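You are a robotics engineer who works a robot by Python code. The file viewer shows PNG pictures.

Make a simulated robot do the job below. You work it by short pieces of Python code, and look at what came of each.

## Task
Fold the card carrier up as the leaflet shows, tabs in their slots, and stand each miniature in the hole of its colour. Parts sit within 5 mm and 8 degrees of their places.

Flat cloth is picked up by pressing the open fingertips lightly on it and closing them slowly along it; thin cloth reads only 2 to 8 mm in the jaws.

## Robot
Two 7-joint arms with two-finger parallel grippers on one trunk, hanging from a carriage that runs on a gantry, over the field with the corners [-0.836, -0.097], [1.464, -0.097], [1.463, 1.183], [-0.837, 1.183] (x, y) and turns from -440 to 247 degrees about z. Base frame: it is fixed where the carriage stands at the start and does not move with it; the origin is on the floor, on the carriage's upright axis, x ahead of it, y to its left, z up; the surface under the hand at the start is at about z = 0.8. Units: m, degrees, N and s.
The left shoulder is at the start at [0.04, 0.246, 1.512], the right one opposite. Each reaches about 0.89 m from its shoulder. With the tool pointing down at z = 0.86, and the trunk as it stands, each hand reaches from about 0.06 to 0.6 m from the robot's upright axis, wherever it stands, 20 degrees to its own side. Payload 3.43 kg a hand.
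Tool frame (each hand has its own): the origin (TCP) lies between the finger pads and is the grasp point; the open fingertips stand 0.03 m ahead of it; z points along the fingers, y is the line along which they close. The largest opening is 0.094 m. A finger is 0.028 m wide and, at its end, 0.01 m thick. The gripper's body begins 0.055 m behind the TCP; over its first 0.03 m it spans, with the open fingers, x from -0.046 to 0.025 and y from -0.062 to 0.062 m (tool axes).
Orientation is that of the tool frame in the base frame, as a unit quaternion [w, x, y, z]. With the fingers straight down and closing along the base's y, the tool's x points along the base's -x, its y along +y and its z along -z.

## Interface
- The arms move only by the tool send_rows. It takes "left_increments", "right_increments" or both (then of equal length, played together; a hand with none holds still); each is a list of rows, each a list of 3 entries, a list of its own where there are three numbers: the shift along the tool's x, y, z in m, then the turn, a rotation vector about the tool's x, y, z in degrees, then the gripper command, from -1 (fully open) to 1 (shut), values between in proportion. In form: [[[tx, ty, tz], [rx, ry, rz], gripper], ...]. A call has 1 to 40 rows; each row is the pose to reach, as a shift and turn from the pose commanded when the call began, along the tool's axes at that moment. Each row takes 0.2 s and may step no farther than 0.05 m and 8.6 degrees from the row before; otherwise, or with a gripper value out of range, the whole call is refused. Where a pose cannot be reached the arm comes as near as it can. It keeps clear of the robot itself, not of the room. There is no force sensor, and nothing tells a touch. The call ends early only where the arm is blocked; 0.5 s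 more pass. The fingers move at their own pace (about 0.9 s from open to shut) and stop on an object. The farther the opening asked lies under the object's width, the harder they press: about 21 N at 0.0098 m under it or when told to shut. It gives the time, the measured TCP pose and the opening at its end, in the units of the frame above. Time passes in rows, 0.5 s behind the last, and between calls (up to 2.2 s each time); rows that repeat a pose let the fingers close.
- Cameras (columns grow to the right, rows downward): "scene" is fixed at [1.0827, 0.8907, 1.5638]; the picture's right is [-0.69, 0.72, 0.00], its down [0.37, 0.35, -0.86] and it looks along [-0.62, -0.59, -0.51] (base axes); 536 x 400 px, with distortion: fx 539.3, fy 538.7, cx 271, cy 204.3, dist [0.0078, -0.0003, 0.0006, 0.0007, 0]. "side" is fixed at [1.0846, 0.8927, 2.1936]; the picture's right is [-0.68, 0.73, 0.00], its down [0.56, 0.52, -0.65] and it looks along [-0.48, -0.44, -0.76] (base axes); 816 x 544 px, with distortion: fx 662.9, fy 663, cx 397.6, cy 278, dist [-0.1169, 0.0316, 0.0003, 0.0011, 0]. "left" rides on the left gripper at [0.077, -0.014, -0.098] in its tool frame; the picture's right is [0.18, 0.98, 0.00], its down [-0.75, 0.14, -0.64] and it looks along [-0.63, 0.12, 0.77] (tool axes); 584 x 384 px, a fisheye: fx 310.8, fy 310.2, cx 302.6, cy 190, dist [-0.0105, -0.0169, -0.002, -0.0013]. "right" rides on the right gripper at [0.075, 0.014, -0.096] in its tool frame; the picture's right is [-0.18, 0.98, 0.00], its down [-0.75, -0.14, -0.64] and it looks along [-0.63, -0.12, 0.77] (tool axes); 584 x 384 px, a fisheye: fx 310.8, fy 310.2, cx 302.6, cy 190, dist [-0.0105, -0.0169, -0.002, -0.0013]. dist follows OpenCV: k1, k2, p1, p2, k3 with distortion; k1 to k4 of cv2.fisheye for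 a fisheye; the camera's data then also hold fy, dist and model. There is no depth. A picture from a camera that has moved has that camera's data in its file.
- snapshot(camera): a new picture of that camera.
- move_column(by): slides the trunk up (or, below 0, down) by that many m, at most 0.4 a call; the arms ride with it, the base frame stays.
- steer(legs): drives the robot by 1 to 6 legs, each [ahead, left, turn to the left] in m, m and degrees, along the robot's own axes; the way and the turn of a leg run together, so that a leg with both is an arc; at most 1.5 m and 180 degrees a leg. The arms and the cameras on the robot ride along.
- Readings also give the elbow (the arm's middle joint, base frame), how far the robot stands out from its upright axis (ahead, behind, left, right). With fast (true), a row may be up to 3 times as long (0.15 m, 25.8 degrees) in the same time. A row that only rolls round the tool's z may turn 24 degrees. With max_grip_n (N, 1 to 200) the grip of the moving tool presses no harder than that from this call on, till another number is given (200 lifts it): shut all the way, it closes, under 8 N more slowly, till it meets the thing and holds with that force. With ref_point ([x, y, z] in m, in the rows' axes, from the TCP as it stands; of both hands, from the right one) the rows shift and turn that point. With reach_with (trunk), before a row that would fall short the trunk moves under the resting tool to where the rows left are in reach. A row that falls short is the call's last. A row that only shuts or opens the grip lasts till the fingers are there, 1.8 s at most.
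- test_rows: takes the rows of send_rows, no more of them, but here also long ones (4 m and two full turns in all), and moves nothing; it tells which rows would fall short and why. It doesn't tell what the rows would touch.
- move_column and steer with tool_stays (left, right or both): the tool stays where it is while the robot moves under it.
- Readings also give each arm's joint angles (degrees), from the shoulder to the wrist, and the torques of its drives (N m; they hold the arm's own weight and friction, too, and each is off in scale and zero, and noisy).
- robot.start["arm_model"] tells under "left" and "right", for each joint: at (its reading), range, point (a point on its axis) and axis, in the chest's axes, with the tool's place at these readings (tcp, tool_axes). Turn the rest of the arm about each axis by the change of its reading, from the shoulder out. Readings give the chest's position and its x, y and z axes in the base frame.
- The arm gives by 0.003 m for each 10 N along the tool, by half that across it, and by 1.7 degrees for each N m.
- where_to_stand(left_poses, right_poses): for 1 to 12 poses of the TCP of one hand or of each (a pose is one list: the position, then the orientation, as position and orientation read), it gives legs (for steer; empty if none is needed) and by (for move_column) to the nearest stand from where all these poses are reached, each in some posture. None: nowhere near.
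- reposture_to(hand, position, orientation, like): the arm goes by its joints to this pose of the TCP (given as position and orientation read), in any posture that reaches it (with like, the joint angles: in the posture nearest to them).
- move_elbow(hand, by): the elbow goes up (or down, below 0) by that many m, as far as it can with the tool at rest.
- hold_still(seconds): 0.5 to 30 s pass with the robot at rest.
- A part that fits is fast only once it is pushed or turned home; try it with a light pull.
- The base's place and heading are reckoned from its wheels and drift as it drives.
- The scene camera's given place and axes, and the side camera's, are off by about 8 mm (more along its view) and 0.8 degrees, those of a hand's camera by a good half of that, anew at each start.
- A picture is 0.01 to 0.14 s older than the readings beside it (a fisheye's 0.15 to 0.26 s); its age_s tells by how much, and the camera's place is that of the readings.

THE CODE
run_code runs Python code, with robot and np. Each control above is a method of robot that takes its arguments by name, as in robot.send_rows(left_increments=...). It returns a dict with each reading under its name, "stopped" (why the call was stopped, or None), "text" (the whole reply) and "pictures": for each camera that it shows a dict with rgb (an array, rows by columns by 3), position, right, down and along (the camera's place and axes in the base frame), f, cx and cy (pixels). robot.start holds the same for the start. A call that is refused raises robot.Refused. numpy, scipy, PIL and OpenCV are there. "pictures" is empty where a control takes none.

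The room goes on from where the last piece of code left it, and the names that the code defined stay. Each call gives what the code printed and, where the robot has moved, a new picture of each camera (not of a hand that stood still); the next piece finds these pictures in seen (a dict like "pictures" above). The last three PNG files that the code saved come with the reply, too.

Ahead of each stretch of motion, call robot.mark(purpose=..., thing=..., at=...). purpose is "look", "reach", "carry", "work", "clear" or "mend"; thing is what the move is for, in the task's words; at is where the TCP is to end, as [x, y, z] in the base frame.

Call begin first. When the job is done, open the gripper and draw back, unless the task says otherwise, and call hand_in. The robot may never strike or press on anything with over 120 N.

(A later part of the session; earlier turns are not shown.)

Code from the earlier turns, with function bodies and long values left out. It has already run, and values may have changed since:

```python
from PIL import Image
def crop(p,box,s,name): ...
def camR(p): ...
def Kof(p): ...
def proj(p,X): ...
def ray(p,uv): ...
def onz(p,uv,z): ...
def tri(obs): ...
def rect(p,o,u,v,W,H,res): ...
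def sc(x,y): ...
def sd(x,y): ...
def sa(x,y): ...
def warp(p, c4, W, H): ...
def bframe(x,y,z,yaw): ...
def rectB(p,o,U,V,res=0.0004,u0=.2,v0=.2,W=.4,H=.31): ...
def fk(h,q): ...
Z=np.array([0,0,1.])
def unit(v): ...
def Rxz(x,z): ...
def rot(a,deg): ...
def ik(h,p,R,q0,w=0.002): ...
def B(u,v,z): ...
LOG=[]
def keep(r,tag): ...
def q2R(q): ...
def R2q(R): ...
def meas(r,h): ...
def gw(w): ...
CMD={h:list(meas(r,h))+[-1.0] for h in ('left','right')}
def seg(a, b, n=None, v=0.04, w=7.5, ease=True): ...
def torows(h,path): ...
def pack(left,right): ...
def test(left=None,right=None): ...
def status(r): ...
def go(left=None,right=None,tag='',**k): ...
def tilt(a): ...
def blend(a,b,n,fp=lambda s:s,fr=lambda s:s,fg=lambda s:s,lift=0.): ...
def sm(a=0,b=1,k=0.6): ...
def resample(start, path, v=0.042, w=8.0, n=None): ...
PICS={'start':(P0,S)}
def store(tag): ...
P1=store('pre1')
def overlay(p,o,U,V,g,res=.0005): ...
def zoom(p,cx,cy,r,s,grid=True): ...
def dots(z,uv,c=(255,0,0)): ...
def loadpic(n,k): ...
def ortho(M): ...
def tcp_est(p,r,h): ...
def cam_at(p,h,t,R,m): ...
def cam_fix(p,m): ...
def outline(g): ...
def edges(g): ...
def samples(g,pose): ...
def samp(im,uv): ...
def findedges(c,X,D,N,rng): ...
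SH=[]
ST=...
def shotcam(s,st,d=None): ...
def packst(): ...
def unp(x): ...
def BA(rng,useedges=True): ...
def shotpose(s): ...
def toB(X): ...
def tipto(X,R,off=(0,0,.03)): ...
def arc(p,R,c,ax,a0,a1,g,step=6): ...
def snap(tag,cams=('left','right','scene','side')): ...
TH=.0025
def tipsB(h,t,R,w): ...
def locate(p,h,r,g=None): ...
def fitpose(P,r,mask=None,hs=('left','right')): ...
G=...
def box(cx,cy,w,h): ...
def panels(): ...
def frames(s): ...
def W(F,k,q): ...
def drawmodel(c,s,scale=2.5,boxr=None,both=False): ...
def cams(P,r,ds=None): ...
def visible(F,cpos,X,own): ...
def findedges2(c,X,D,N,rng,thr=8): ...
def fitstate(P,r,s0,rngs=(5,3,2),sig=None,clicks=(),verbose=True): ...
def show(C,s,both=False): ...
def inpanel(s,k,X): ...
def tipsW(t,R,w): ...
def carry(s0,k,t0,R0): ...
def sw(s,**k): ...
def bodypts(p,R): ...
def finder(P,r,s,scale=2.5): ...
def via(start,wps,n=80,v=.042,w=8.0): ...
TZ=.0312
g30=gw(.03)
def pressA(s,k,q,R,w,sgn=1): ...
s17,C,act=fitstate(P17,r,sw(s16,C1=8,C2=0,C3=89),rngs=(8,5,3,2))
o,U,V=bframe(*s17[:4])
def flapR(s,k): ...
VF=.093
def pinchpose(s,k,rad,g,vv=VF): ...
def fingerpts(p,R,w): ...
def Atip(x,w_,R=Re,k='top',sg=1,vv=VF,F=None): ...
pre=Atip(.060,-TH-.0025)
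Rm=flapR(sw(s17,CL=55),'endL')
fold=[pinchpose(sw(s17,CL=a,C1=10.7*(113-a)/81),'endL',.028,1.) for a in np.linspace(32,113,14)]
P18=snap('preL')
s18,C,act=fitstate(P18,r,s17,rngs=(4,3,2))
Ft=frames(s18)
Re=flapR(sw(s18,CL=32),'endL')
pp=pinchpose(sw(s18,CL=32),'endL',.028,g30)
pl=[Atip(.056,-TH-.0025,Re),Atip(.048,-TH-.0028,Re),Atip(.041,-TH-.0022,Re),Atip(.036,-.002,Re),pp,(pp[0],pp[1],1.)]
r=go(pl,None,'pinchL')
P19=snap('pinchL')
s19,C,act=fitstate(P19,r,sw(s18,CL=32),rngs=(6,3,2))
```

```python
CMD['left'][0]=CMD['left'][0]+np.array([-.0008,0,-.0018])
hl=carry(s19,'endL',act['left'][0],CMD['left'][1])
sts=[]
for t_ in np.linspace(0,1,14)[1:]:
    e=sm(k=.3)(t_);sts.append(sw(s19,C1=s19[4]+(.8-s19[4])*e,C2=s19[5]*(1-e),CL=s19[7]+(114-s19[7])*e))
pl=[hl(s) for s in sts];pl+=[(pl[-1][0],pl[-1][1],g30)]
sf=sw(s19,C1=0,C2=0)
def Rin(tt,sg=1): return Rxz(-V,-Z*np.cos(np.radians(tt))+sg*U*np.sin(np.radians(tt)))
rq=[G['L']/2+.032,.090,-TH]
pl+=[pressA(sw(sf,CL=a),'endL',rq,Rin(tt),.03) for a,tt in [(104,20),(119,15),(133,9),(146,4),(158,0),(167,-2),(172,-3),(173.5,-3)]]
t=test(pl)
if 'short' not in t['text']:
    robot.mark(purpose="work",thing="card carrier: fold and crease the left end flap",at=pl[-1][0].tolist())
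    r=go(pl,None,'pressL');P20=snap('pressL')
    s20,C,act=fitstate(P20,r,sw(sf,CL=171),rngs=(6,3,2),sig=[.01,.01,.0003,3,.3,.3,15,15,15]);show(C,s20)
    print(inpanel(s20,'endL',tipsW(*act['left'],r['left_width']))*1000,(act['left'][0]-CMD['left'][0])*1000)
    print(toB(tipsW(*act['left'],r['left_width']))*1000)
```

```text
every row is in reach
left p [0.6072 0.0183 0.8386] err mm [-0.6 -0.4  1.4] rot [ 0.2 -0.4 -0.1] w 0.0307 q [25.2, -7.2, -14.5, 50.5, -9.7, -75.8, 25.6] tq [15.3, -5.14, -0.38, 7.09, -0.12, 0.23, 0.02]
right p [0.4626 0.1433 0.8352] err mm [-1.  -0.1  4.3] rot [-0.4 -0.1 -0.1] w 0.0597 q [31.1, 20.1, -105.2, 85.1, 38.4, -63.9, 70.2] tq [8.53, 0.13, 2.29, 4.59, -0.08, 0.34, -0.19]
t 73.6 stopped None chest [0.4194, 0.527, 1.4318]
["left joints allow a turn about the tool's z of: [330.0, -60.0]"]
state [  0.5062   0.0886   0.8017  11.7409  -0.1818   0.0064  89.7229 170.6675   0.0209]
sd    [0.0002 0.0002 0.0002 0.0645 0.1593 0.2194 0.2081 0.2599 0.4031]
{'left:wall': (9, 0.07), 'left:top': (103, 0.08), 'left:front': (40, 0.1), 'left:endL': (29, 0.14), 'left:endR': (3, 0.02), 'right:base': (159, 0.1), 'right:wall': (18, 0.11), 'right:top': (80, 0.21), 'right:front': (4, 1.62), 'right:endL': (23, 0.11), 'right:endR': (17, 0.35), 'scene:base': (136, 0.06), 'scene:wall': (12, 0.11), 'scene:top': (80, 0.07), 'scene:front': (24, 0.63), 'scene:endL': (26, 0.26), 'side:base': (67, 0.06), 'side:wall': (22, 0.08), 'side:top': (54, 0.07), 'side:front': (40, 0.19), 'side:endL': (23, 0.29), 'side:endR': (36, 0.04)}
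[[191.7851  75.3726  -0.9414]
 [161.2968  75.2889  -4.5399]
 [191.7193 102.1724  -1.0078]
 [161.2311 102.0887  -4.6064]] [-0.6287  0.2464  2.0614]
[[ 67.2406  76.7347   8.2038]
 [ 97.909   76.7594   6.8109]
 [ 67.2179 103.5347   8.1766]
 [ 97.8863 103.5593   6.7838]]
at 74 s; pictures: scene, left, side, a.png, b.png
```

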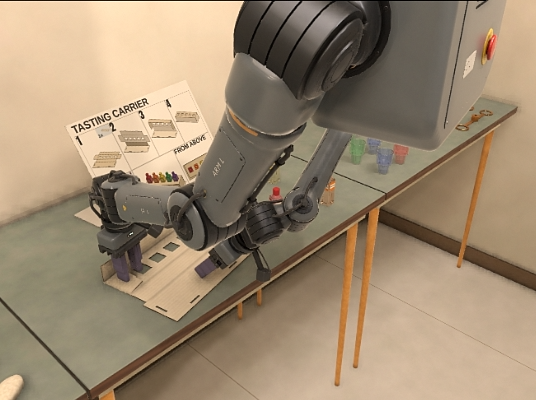

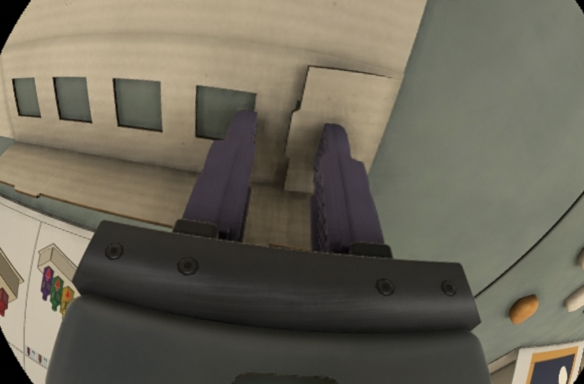

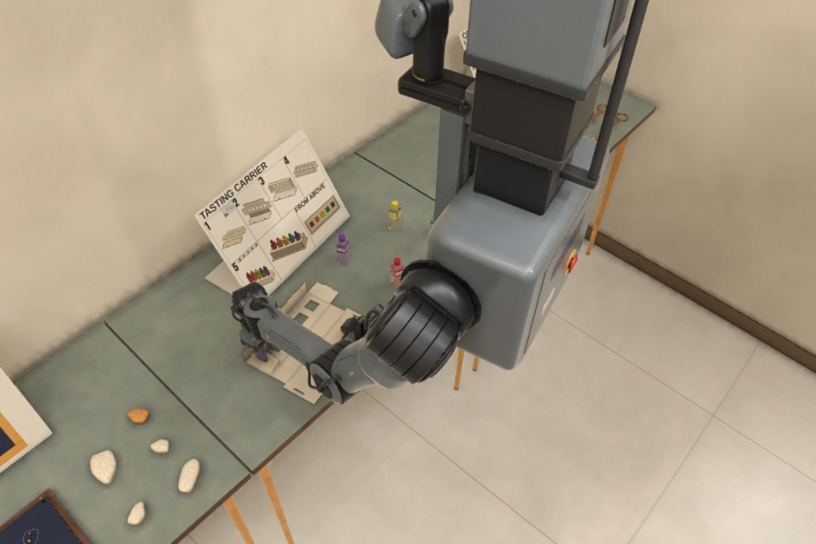

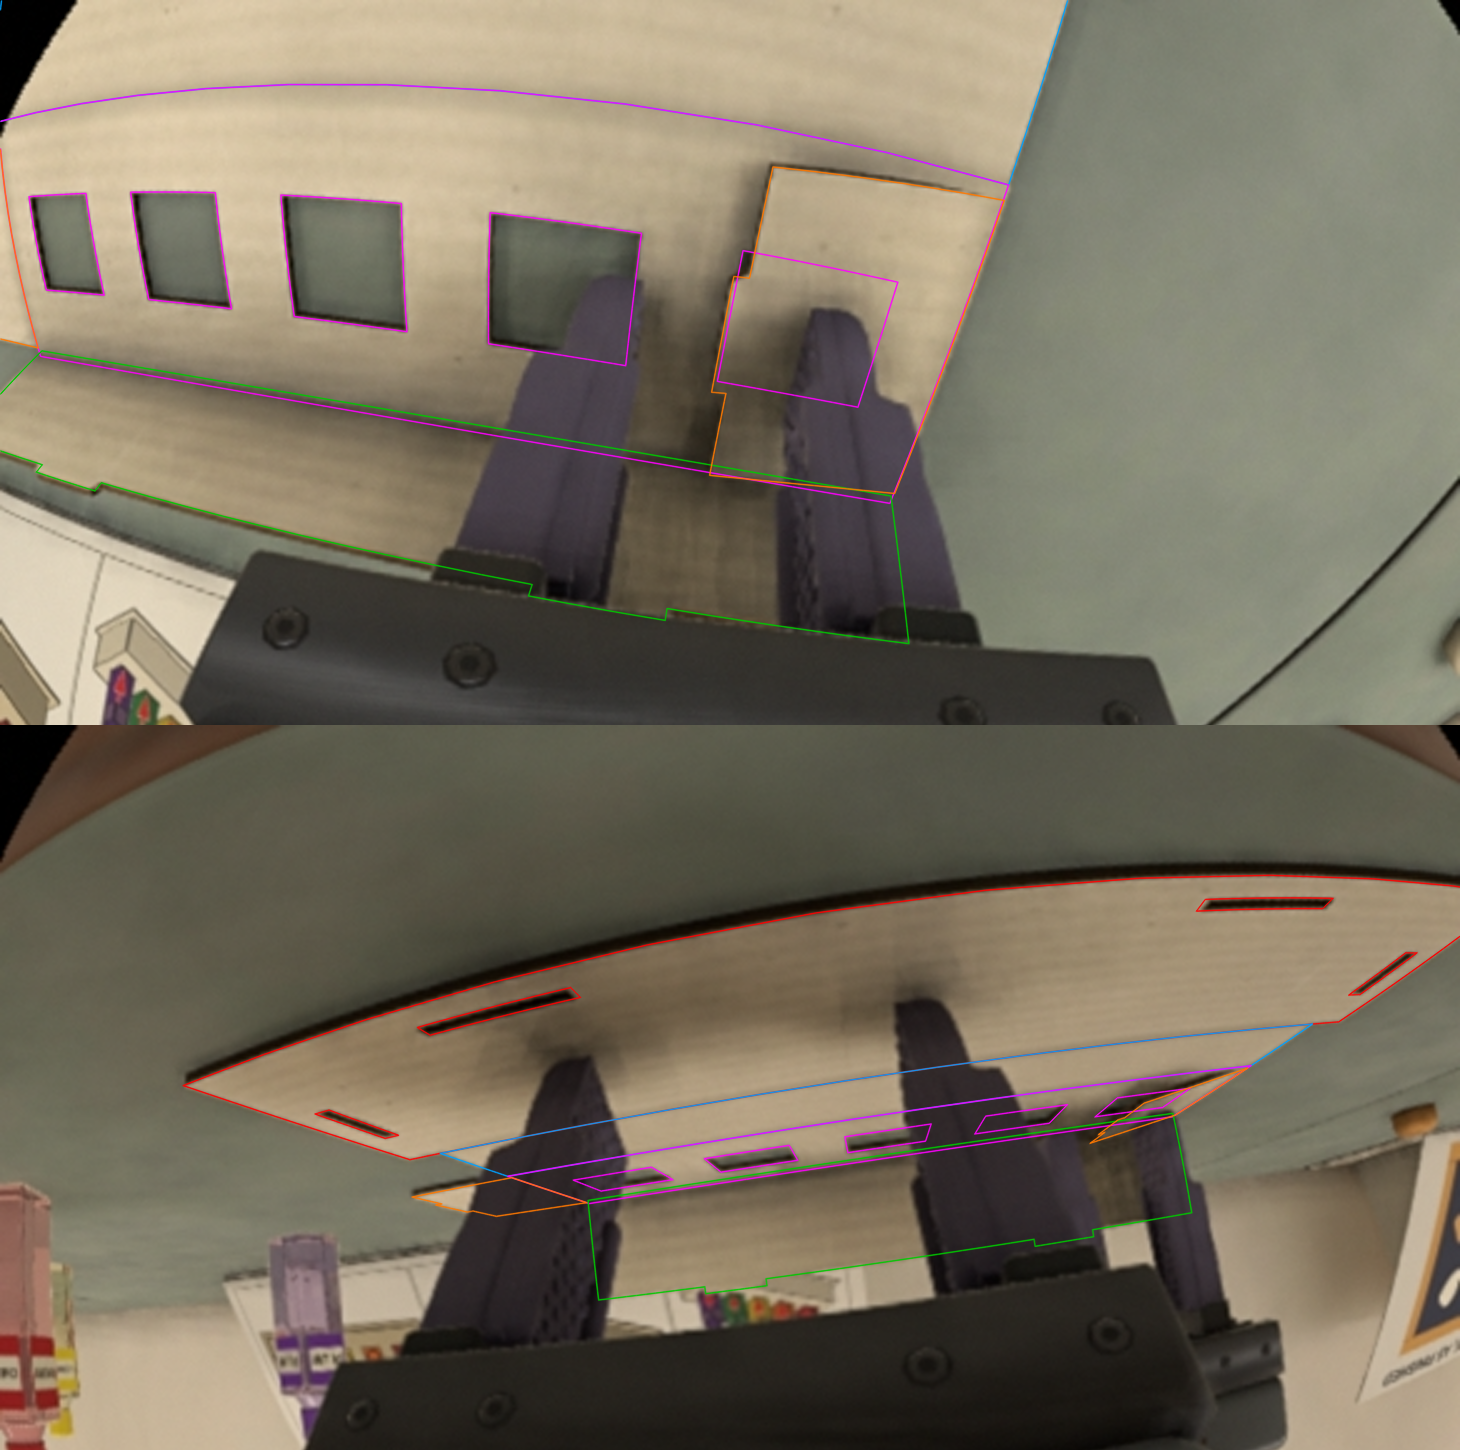

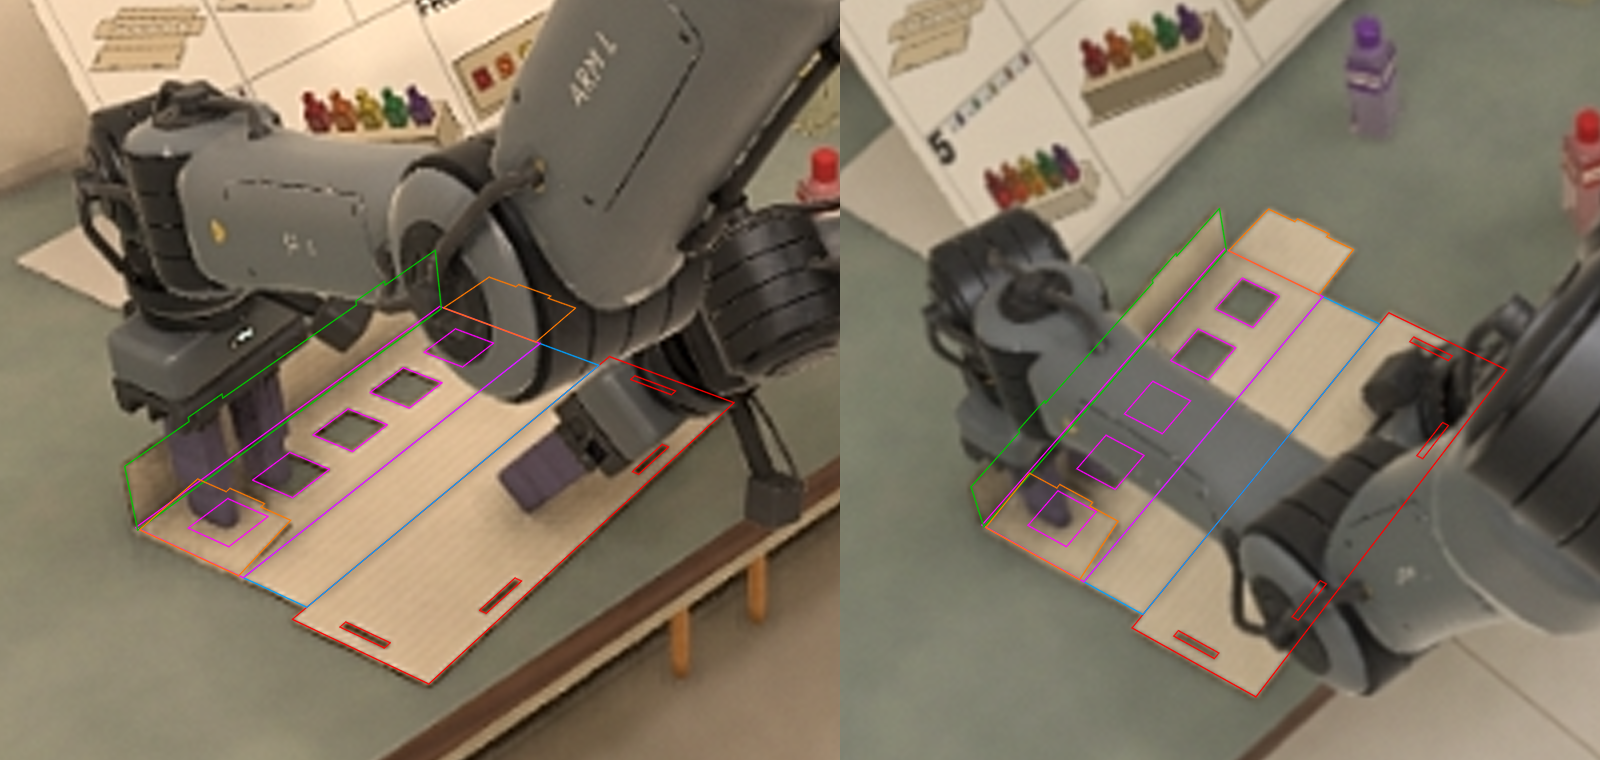

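```python
sf=sw(s20,C1=0,C2=0)
pl=[(CMD['left'][0]-Z*.0022,CMD['left'][1],g30)]*2
pl+=[pressA(sw(sf,C1=b,CL=a),'endL',rq,Rin(tt),.03) for a,b,tt in [(168,0,-3),(154,0,-1),(138,1,0),(122,5,0),(106,10,0),(91,14,0),(72,15,0)]]
robot.mark(purpose="work",thing="card carrier: crease the left end flap",at=pl[-1][0].tolist())
r=go(pl,None,'relL');P21=snap('relL')
s21,C,act=fitstate(P21,r,sw(sf,C1=10,CL=90),rngs=(8,5,3,2));show(C,s21,True)
print(inpanel(s21,'endL',tipsW(*act['left'],r['left_width']))*1000,(act['left'][0]-CMD['left'][0])*1000)
```

```text
left p [0.6442 0.0371 0.8826] err mm [-1.1  0.5 -1.4] rot [ 0.1  0.1 -0. ] w 0.0301 q [19.4, -4.0, -12.6, 67.2, -11.4, -87.1, 24.6] tq [15.87, -3.46, 0.04, 8.49, -0.05, -0.08, 0.04]
right p [0.4626 0.1433 0.8352] err mm [-1.  -0.1  4.3] rot [-0.3 -0.1 -0. ] w 0.0597 q [31.1, 20.1, -105.2, 85.1, 38.4, -63.9, 70.2] tq [8.6, -0.3, 2.97, 3.42, -0.08, 0.07, -0.05]
t 75.8 stopped None chest [0.4194, 0.5271, 1.4317]
["left joints allow a turn about the tool's z of: [330.0, -120.0]"]
state [ 0.5066  0.0889  0.802  11.7532  5.217  -0.737  89.7424 89.7921 -0.0183]
sd    [0.0002 0.0002 0.0002 0.066  0.3055 0.4922 0.2046 0.2203 0.4356]
{'left:wall': (7, 0.07), 'left:top': (134, 0.11), 'left:front': (49, 0.09), 'left:endL': (24, 0.34), 'left:endR': (2, 0.08), 'right:base': (159, 0.1), 'right:wall': (17, 0.09), 'right:top': (96, 0.15), 'right:front': (9, 0.35), 'right:endL': (10, 0.1), 'right:endR': (16, 0.38), 'scene:base': (139, 0.05), 'scene:wall': (11, 0.14), 'scene:top': (89, 0.06), 'scene:front': (25, 0.26), 'scene:endL': (18, 0.21), 'side:base': (69, 0.14), 'side:wall': (22, 0.07), 'side:top': (78, 0.09), 'side:front': (41, 0.18), 'side:endL': (11, 0.51), 'side:endR': (36, 0.11)}
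[[175.951   67.8014  21.3997]
 [175.9736  67.7475  -8.7002]
 [173.7996  94.5149  21.3502]
 [173.8222  94.4609  -8.7497]] [-3.336   1.4094 -1.0251]
at 76 s; pictures: scene, left, side, a.png, b.png
```

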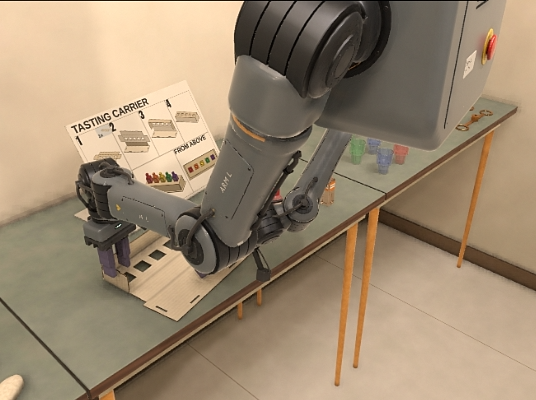

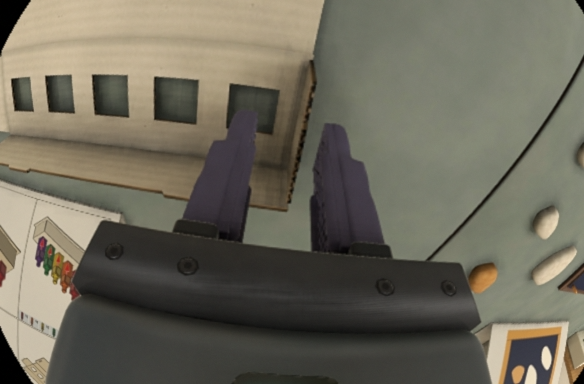

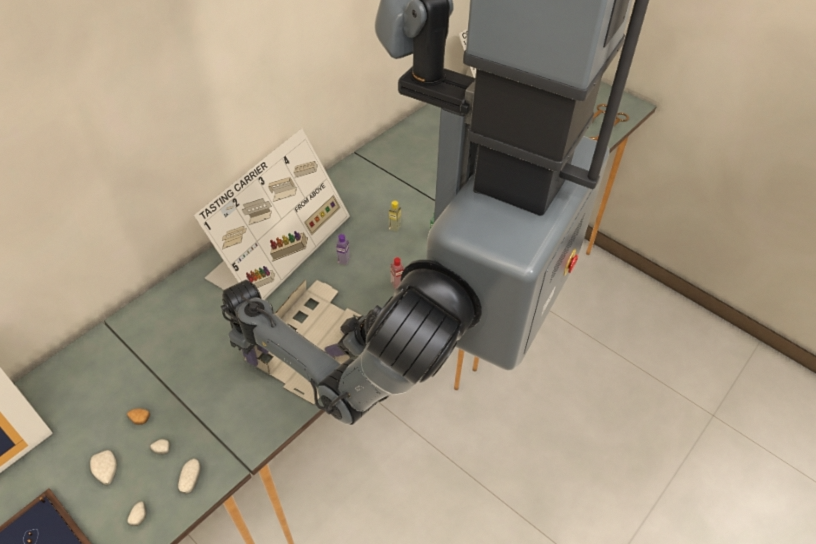

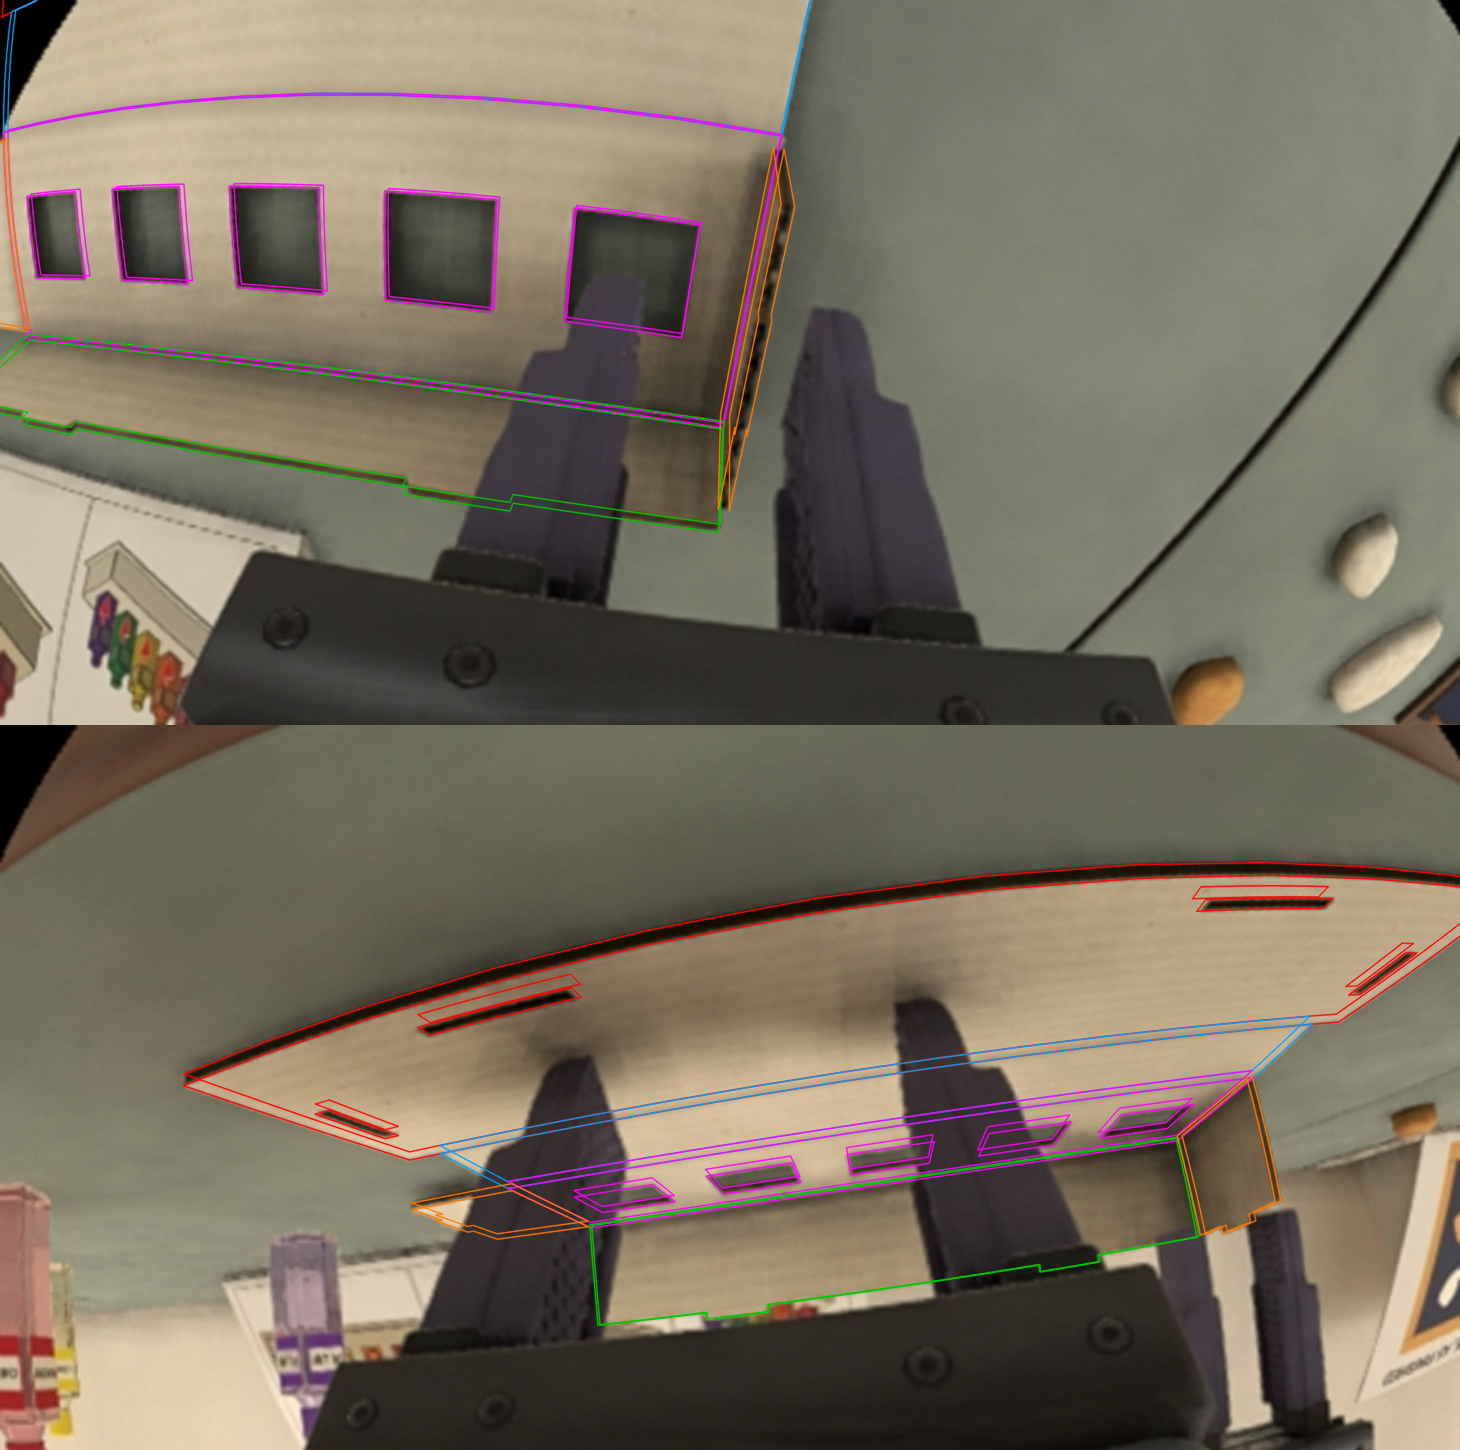

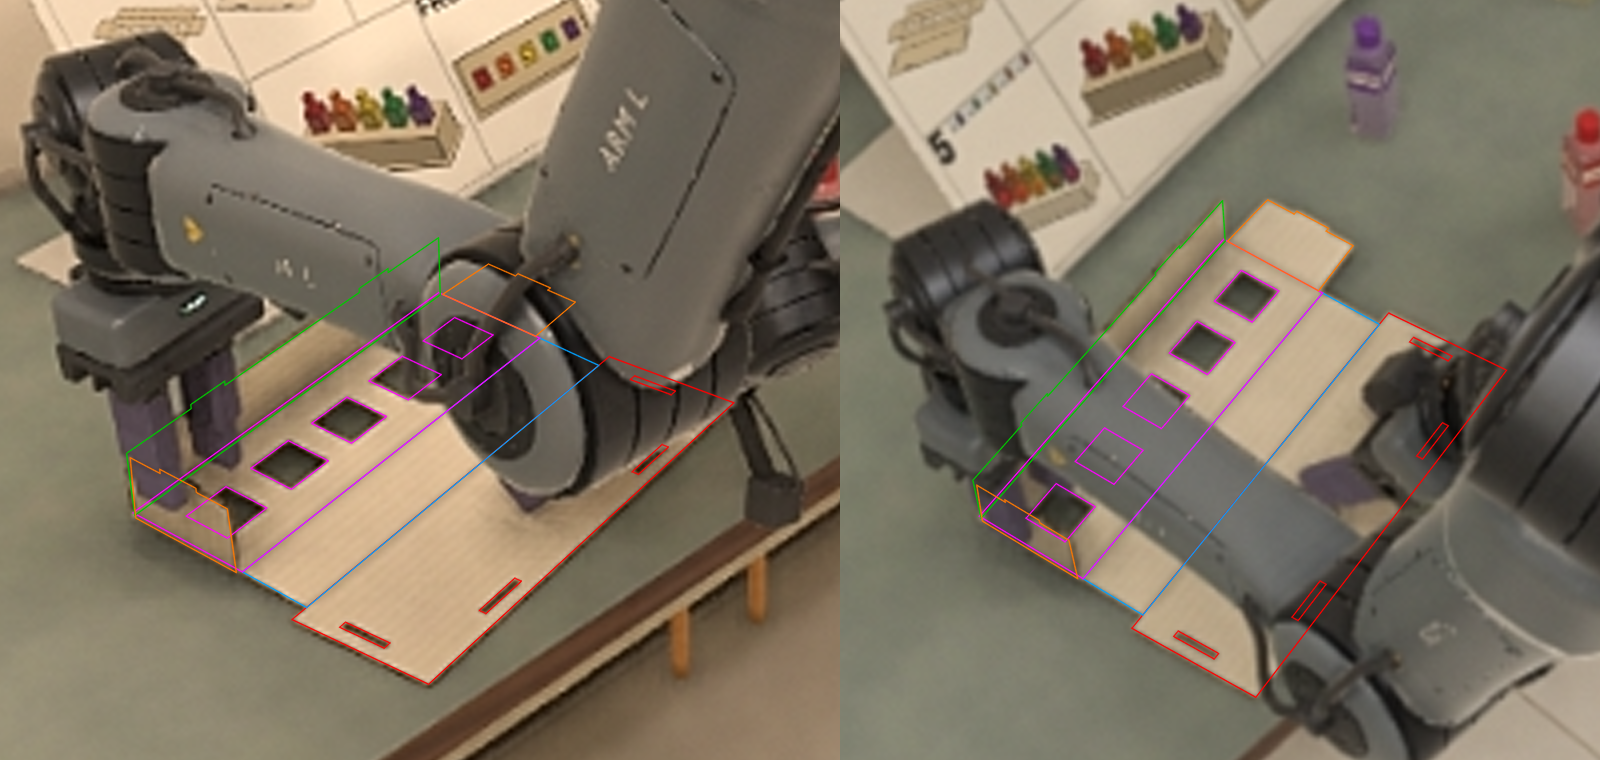

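```python
cs=[shotcam(SH[8],ST),shotcam(SH[9],ST),shotcam(SH[0],ST),shotcam(SH[7],ST),shotcam(SH[6],ST)]
sceneB=cam_fix(P1['scene'],ST['m']['scene'])
ims=[zoom(cs[0],275,187,62,6)[0],zoom(cs[1],392,245,62,6)[0]]
Image.fromarray(np.hstack(ims)).save('a.png')
ims=[zoom(cs[2],70,50,70,6)[0],zoom(cs[3],75,180,105,4)[0]]
Image.fromarray(np.hstack(ims)).save('b.png')
```

```text
at 76 s; pictures: a.png, b.png
```

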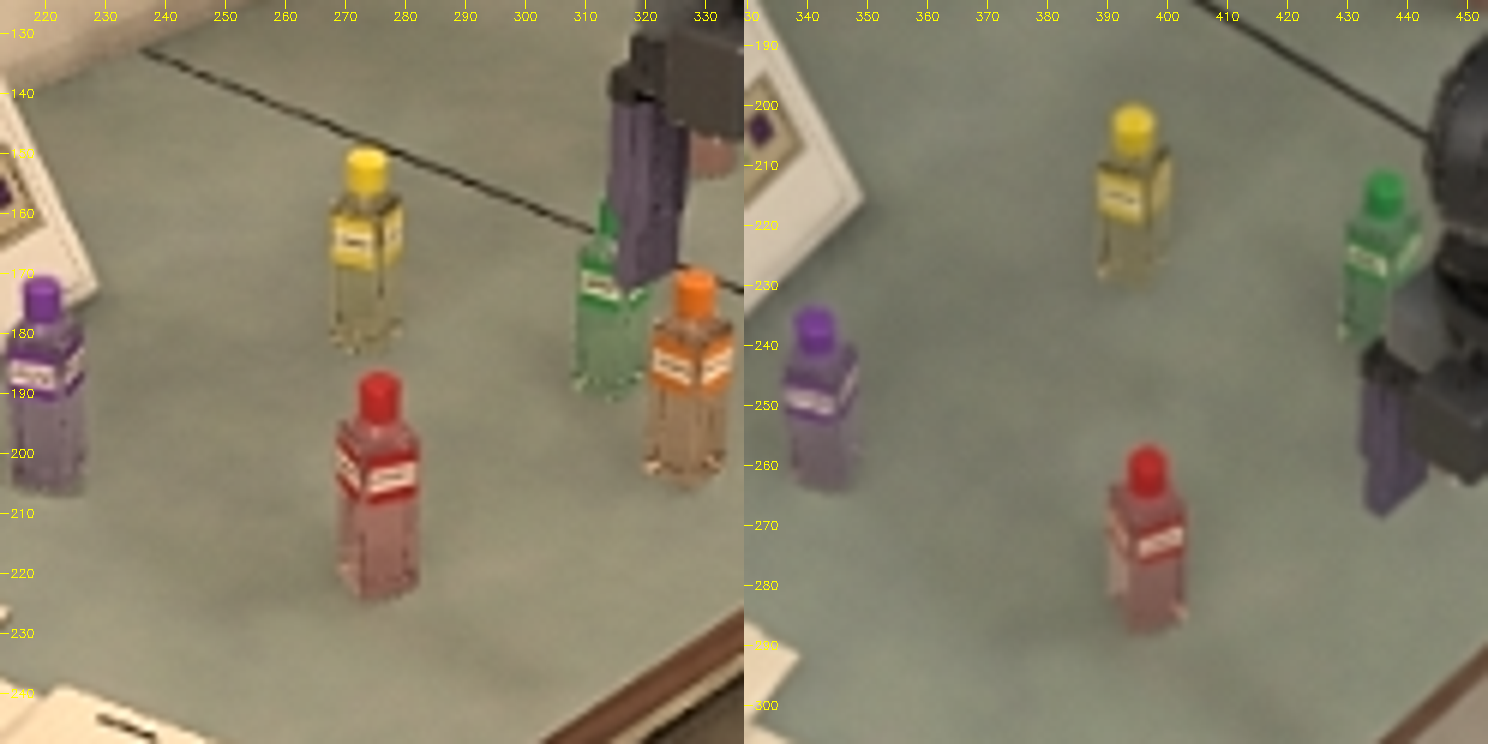

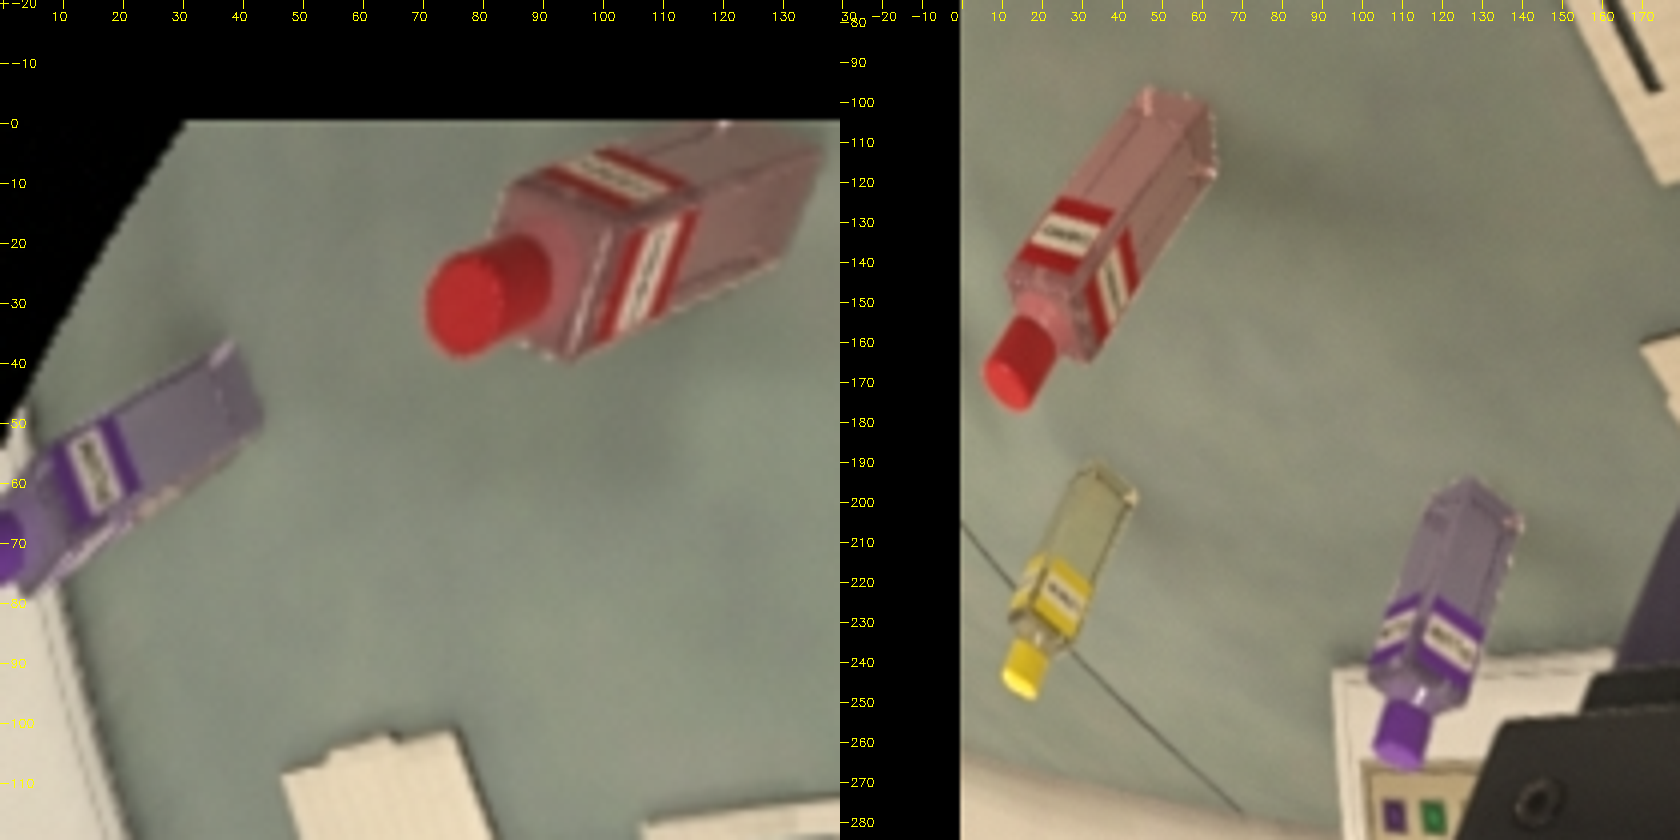

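```python
cap={'red':[(cs[0],(275.8,188.0)),(cs[1],(396.7,259.0)),(cs[2],(77,30)),(cs[3],(11.5,170.5))],
'purple':[(cs[0],(219.3,172.0)),(cs[1],(341.2,236.0)),(cs[3],(108.8,262.8))],
'yellow':[(cs[0],(273.6,150.3)),(cs[1],(394.4,202.0)),(cs[3],(14.3,245.2))]}
BT={}
for k,v in cap.items():
    X,e=tri(v);BT[k]=X;print(k,X,toB(X)*1000,e)
BT['orange']=onz(cs[0],(328.4,170.8),BT['red'][2])[0];BT['green']=onz(cs[1],(436.2,213.2),BT['red'][2])[0]
for k in('orange','green'): print(k,BT[k],toB(BT[k])*1000)
print(toB(onz(cs[0],[sc(605,778),sc(1135,430)],.7995))*1000, onz(cs[0],[sc(605,778),sc(1135,430)],.7995))
print('leaflet',toB(onz(cs[0],[sa(388,1010),sa(1017,618)],.7995))*1000)
```

```text
red [0.2169 0.0993 0.8972] [-281.2671  -69.3198   95.3579] [array([0. , 0.4]), array([0.1, 0.3]), array([-1.1,  0.1]), array([-0.4,  0.6])]
purple [ 0.2549 -0.0684  0.8965] [-278.7733  102.7043   94.6778] [array([0. , 0.2]), array([ 0.1, -0.1]), array([0.1, 0.3])]
yellow [ 0.0596 -0.0534  0.897 ] [-466.7058   47.5621   95.111 ] [array([0.1, 0.4]), array([ 0. , -0.1]), array([0.1, 0.7])]
orange [0.0506 0.1361 0.8972] [-436.3049 -139.7251   95.3579]
green [0.0149 0.063  0.8972] [-486.3662  -75.633    95.3579]
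[[ 153.8552 -109.7453   -2.3445]
 [ -93.7912 -162.8212   -2.3445]] [[0.6342 0.229  0.7995]
 [0.3809 0.2296 0.7995]]
leaflet [[ -20.1503  209.9344   -2.3445]
 [-440.1465  188.3275   -2.3445]]
at 76 s; pictures: none, as the robot has not moved
```

```python
def snap(tag,cams_=('scene','side','right','left')):
    P={}
    for k in ('scene','side')+tuple(cams_):
        s=robot.snapshot(camera=k);P[k]=s['pictures'][k]
    P={k:P[k] for k in('left','right','scene','side') if k in cams_}
    PICS[tag]=(P,LOG[-1]['r']);snap.last=s;return P
P21=snap('relL');print(snap.last['text'])
s21,C,act=fitstate(P21,r,s21,rngs=(5,3,2))
print(inpanel(s21,'endL',tipsW(*act['left'],r['left_width']))*1000,(act['left'][0]-CMD['left'][0])*1000)
```

```text
taken
state [ 0.5067  0.089   0.8021 11.752   5.2014 -0.7393 89.7426 89.7644 -0.042 ]
sd    [0.0002 0.0002 0.0002 0.066  0.3058 0.4928 0.2048 0.2302 0.4346]
{'left:wall': (7, 0.07), 'left:top': (134, 0.1), 'left:front': (48, 0.1), 'left:endL': (21, 0.31), 'left:endR': (2, 0.08), 'right:base': (159, 0.09), 'right:wall': (17, 0.12), 'right:top': (96, 0.15), 'right:front': (9, 0.38), 'right:endL': (10, 0.11), 'right:endR': (16, 0.39), 'scene:base': (140, 0.05), 'scene:wall': (11, 0.13), 'scene:top': (88, 0.05), 'scene:front': (25, 0.26), 'scene:endL': (18, 0.23), 'side:base': (68, 0.13), 'side:wall': (22, 0.08), 'side:top': (78, 0.1), 'side:front': (41, 0.18), 'side:endL': (11, 0.48), 'side:endR': (36, 0.1)}
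[[175.9236  67.7897  21.4158]
 [175.9589  67.7356  -8.6841]
 [173.7796  94.5037  21.3653]
 [173.8148  94.4497  -8.7346]] [-3.2762  1.488  -0.9253]
at 76 s; pictures: none, as the robot has not moved
```

```python
ST['pose']=s21[:4].copy();o,U,V=bframe(*s21[:4])
CMD['left'][0]=CMD['left'][0]+np.array([-.0012,.0006,-.0008])
s_=sw(s21,CL=90)
pp=pinchpose(s_,'endL',.027,g30,vv=.085)
pl=seg(CMD['left'],pp,n=3)+[(pp[0],pp[1],1.)]
pl+=[pinchpose(sw(s_,C1=a,C2=0),'endL',.027,1.,vv=.085) for a in(7,10.5,14,17,18)]
pr=[tuple(CMD['right'])]*len(pl)
up=(CMD['right'][0]+Z*.04-U*.02,CMD['right'][1],g30)
pr+=[(p,R,g30) for p,R,g in seg(CMD['right'],up,n=3)]
robot.mark(purpose="work",thing="card carrier: tip the sheet up",at=pl[-1][0].tolist())
r=go(pl,pr,'lift');P22=snap('lift')
s22,C,act=fitstate(P22,r,sw(s21,C1=18,C2=0),rngs=(6,3,2));show(C,s22)
for h in act: print(h,(act[h][0]-CMD[h][0])*1000)
```

```text
left p [0.6477 0.0534 0.8827] err mm [ 1.5 -0.4  0.2] rot [ 0.   0.  -0.1] w 0.0025 q [8.8, 5.7, -23.9, 83.2, -5.2, -72.3, 29.3] tq [12.17, -2.03, 1.49, 8.89, 0.23, 0.29, -0.04]
right p [0.4434 0.1397 0.872 ] err mm [-0.6  0.3  1.1] rot [ 0.   0.2 -0.3] w 0.0397 q [33.9, 25.6, -105.9, 95.1, 41.4, -68.0, 66.4] tq [11.52, 0.54, 4.29, 5.22, 0.79, 0.27, 0.07]
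t 79.6 stopped None chest [0.4194, 0.5273, 1.4317]
["left joints allow a turn about the tool's z of: [340.0, -90.0]", "right joints allow a turn about the tool's z of: [180.0, -360.0]"]
state [ 0.5067  0.0889  0.8021 11.7933 16.1903  2.0167 89.493  89.3445  0.4032]
sd    [0.0002 0.0002 0.0002 0.0693 0.3344 0.5073 0.2289 0.5269 0.4892]
{'left:wall': (6, 0.16), 'left:top': (115, 0.09), 'left:front': (42, 0.08), 'right:base': (133, 0.16), 'right:wall': (22, 0.14), 'right:top': (98, 0.14), 'right:front': (4, 0.48), 'right:endL': (12, 0.12), 'right:endR': (21, 0.3), 'scene:base': (62, 0.13), 'scene:wall': (16, 0.14), 'scene:top': (53, 0.08), 'scene:front': (27, 0.56), 'scene:endL': (26, 0.18), 'scene:endR': (36, 0.05), 'side:base': (74, 0.06), 'side:wall': (22, 0.12), 'side:top': (57, 0.1), 'side:front': (18, 0.11), 'side:endL': (14, 0.36), 'side:endR': (36, 0.07)}
left [ 0.1897  0.4162 -0.3211]
right [-0.6313  1.0533  0.5479]
at 80 s; pictures: scene, right, left, side, a.png, b.png
```

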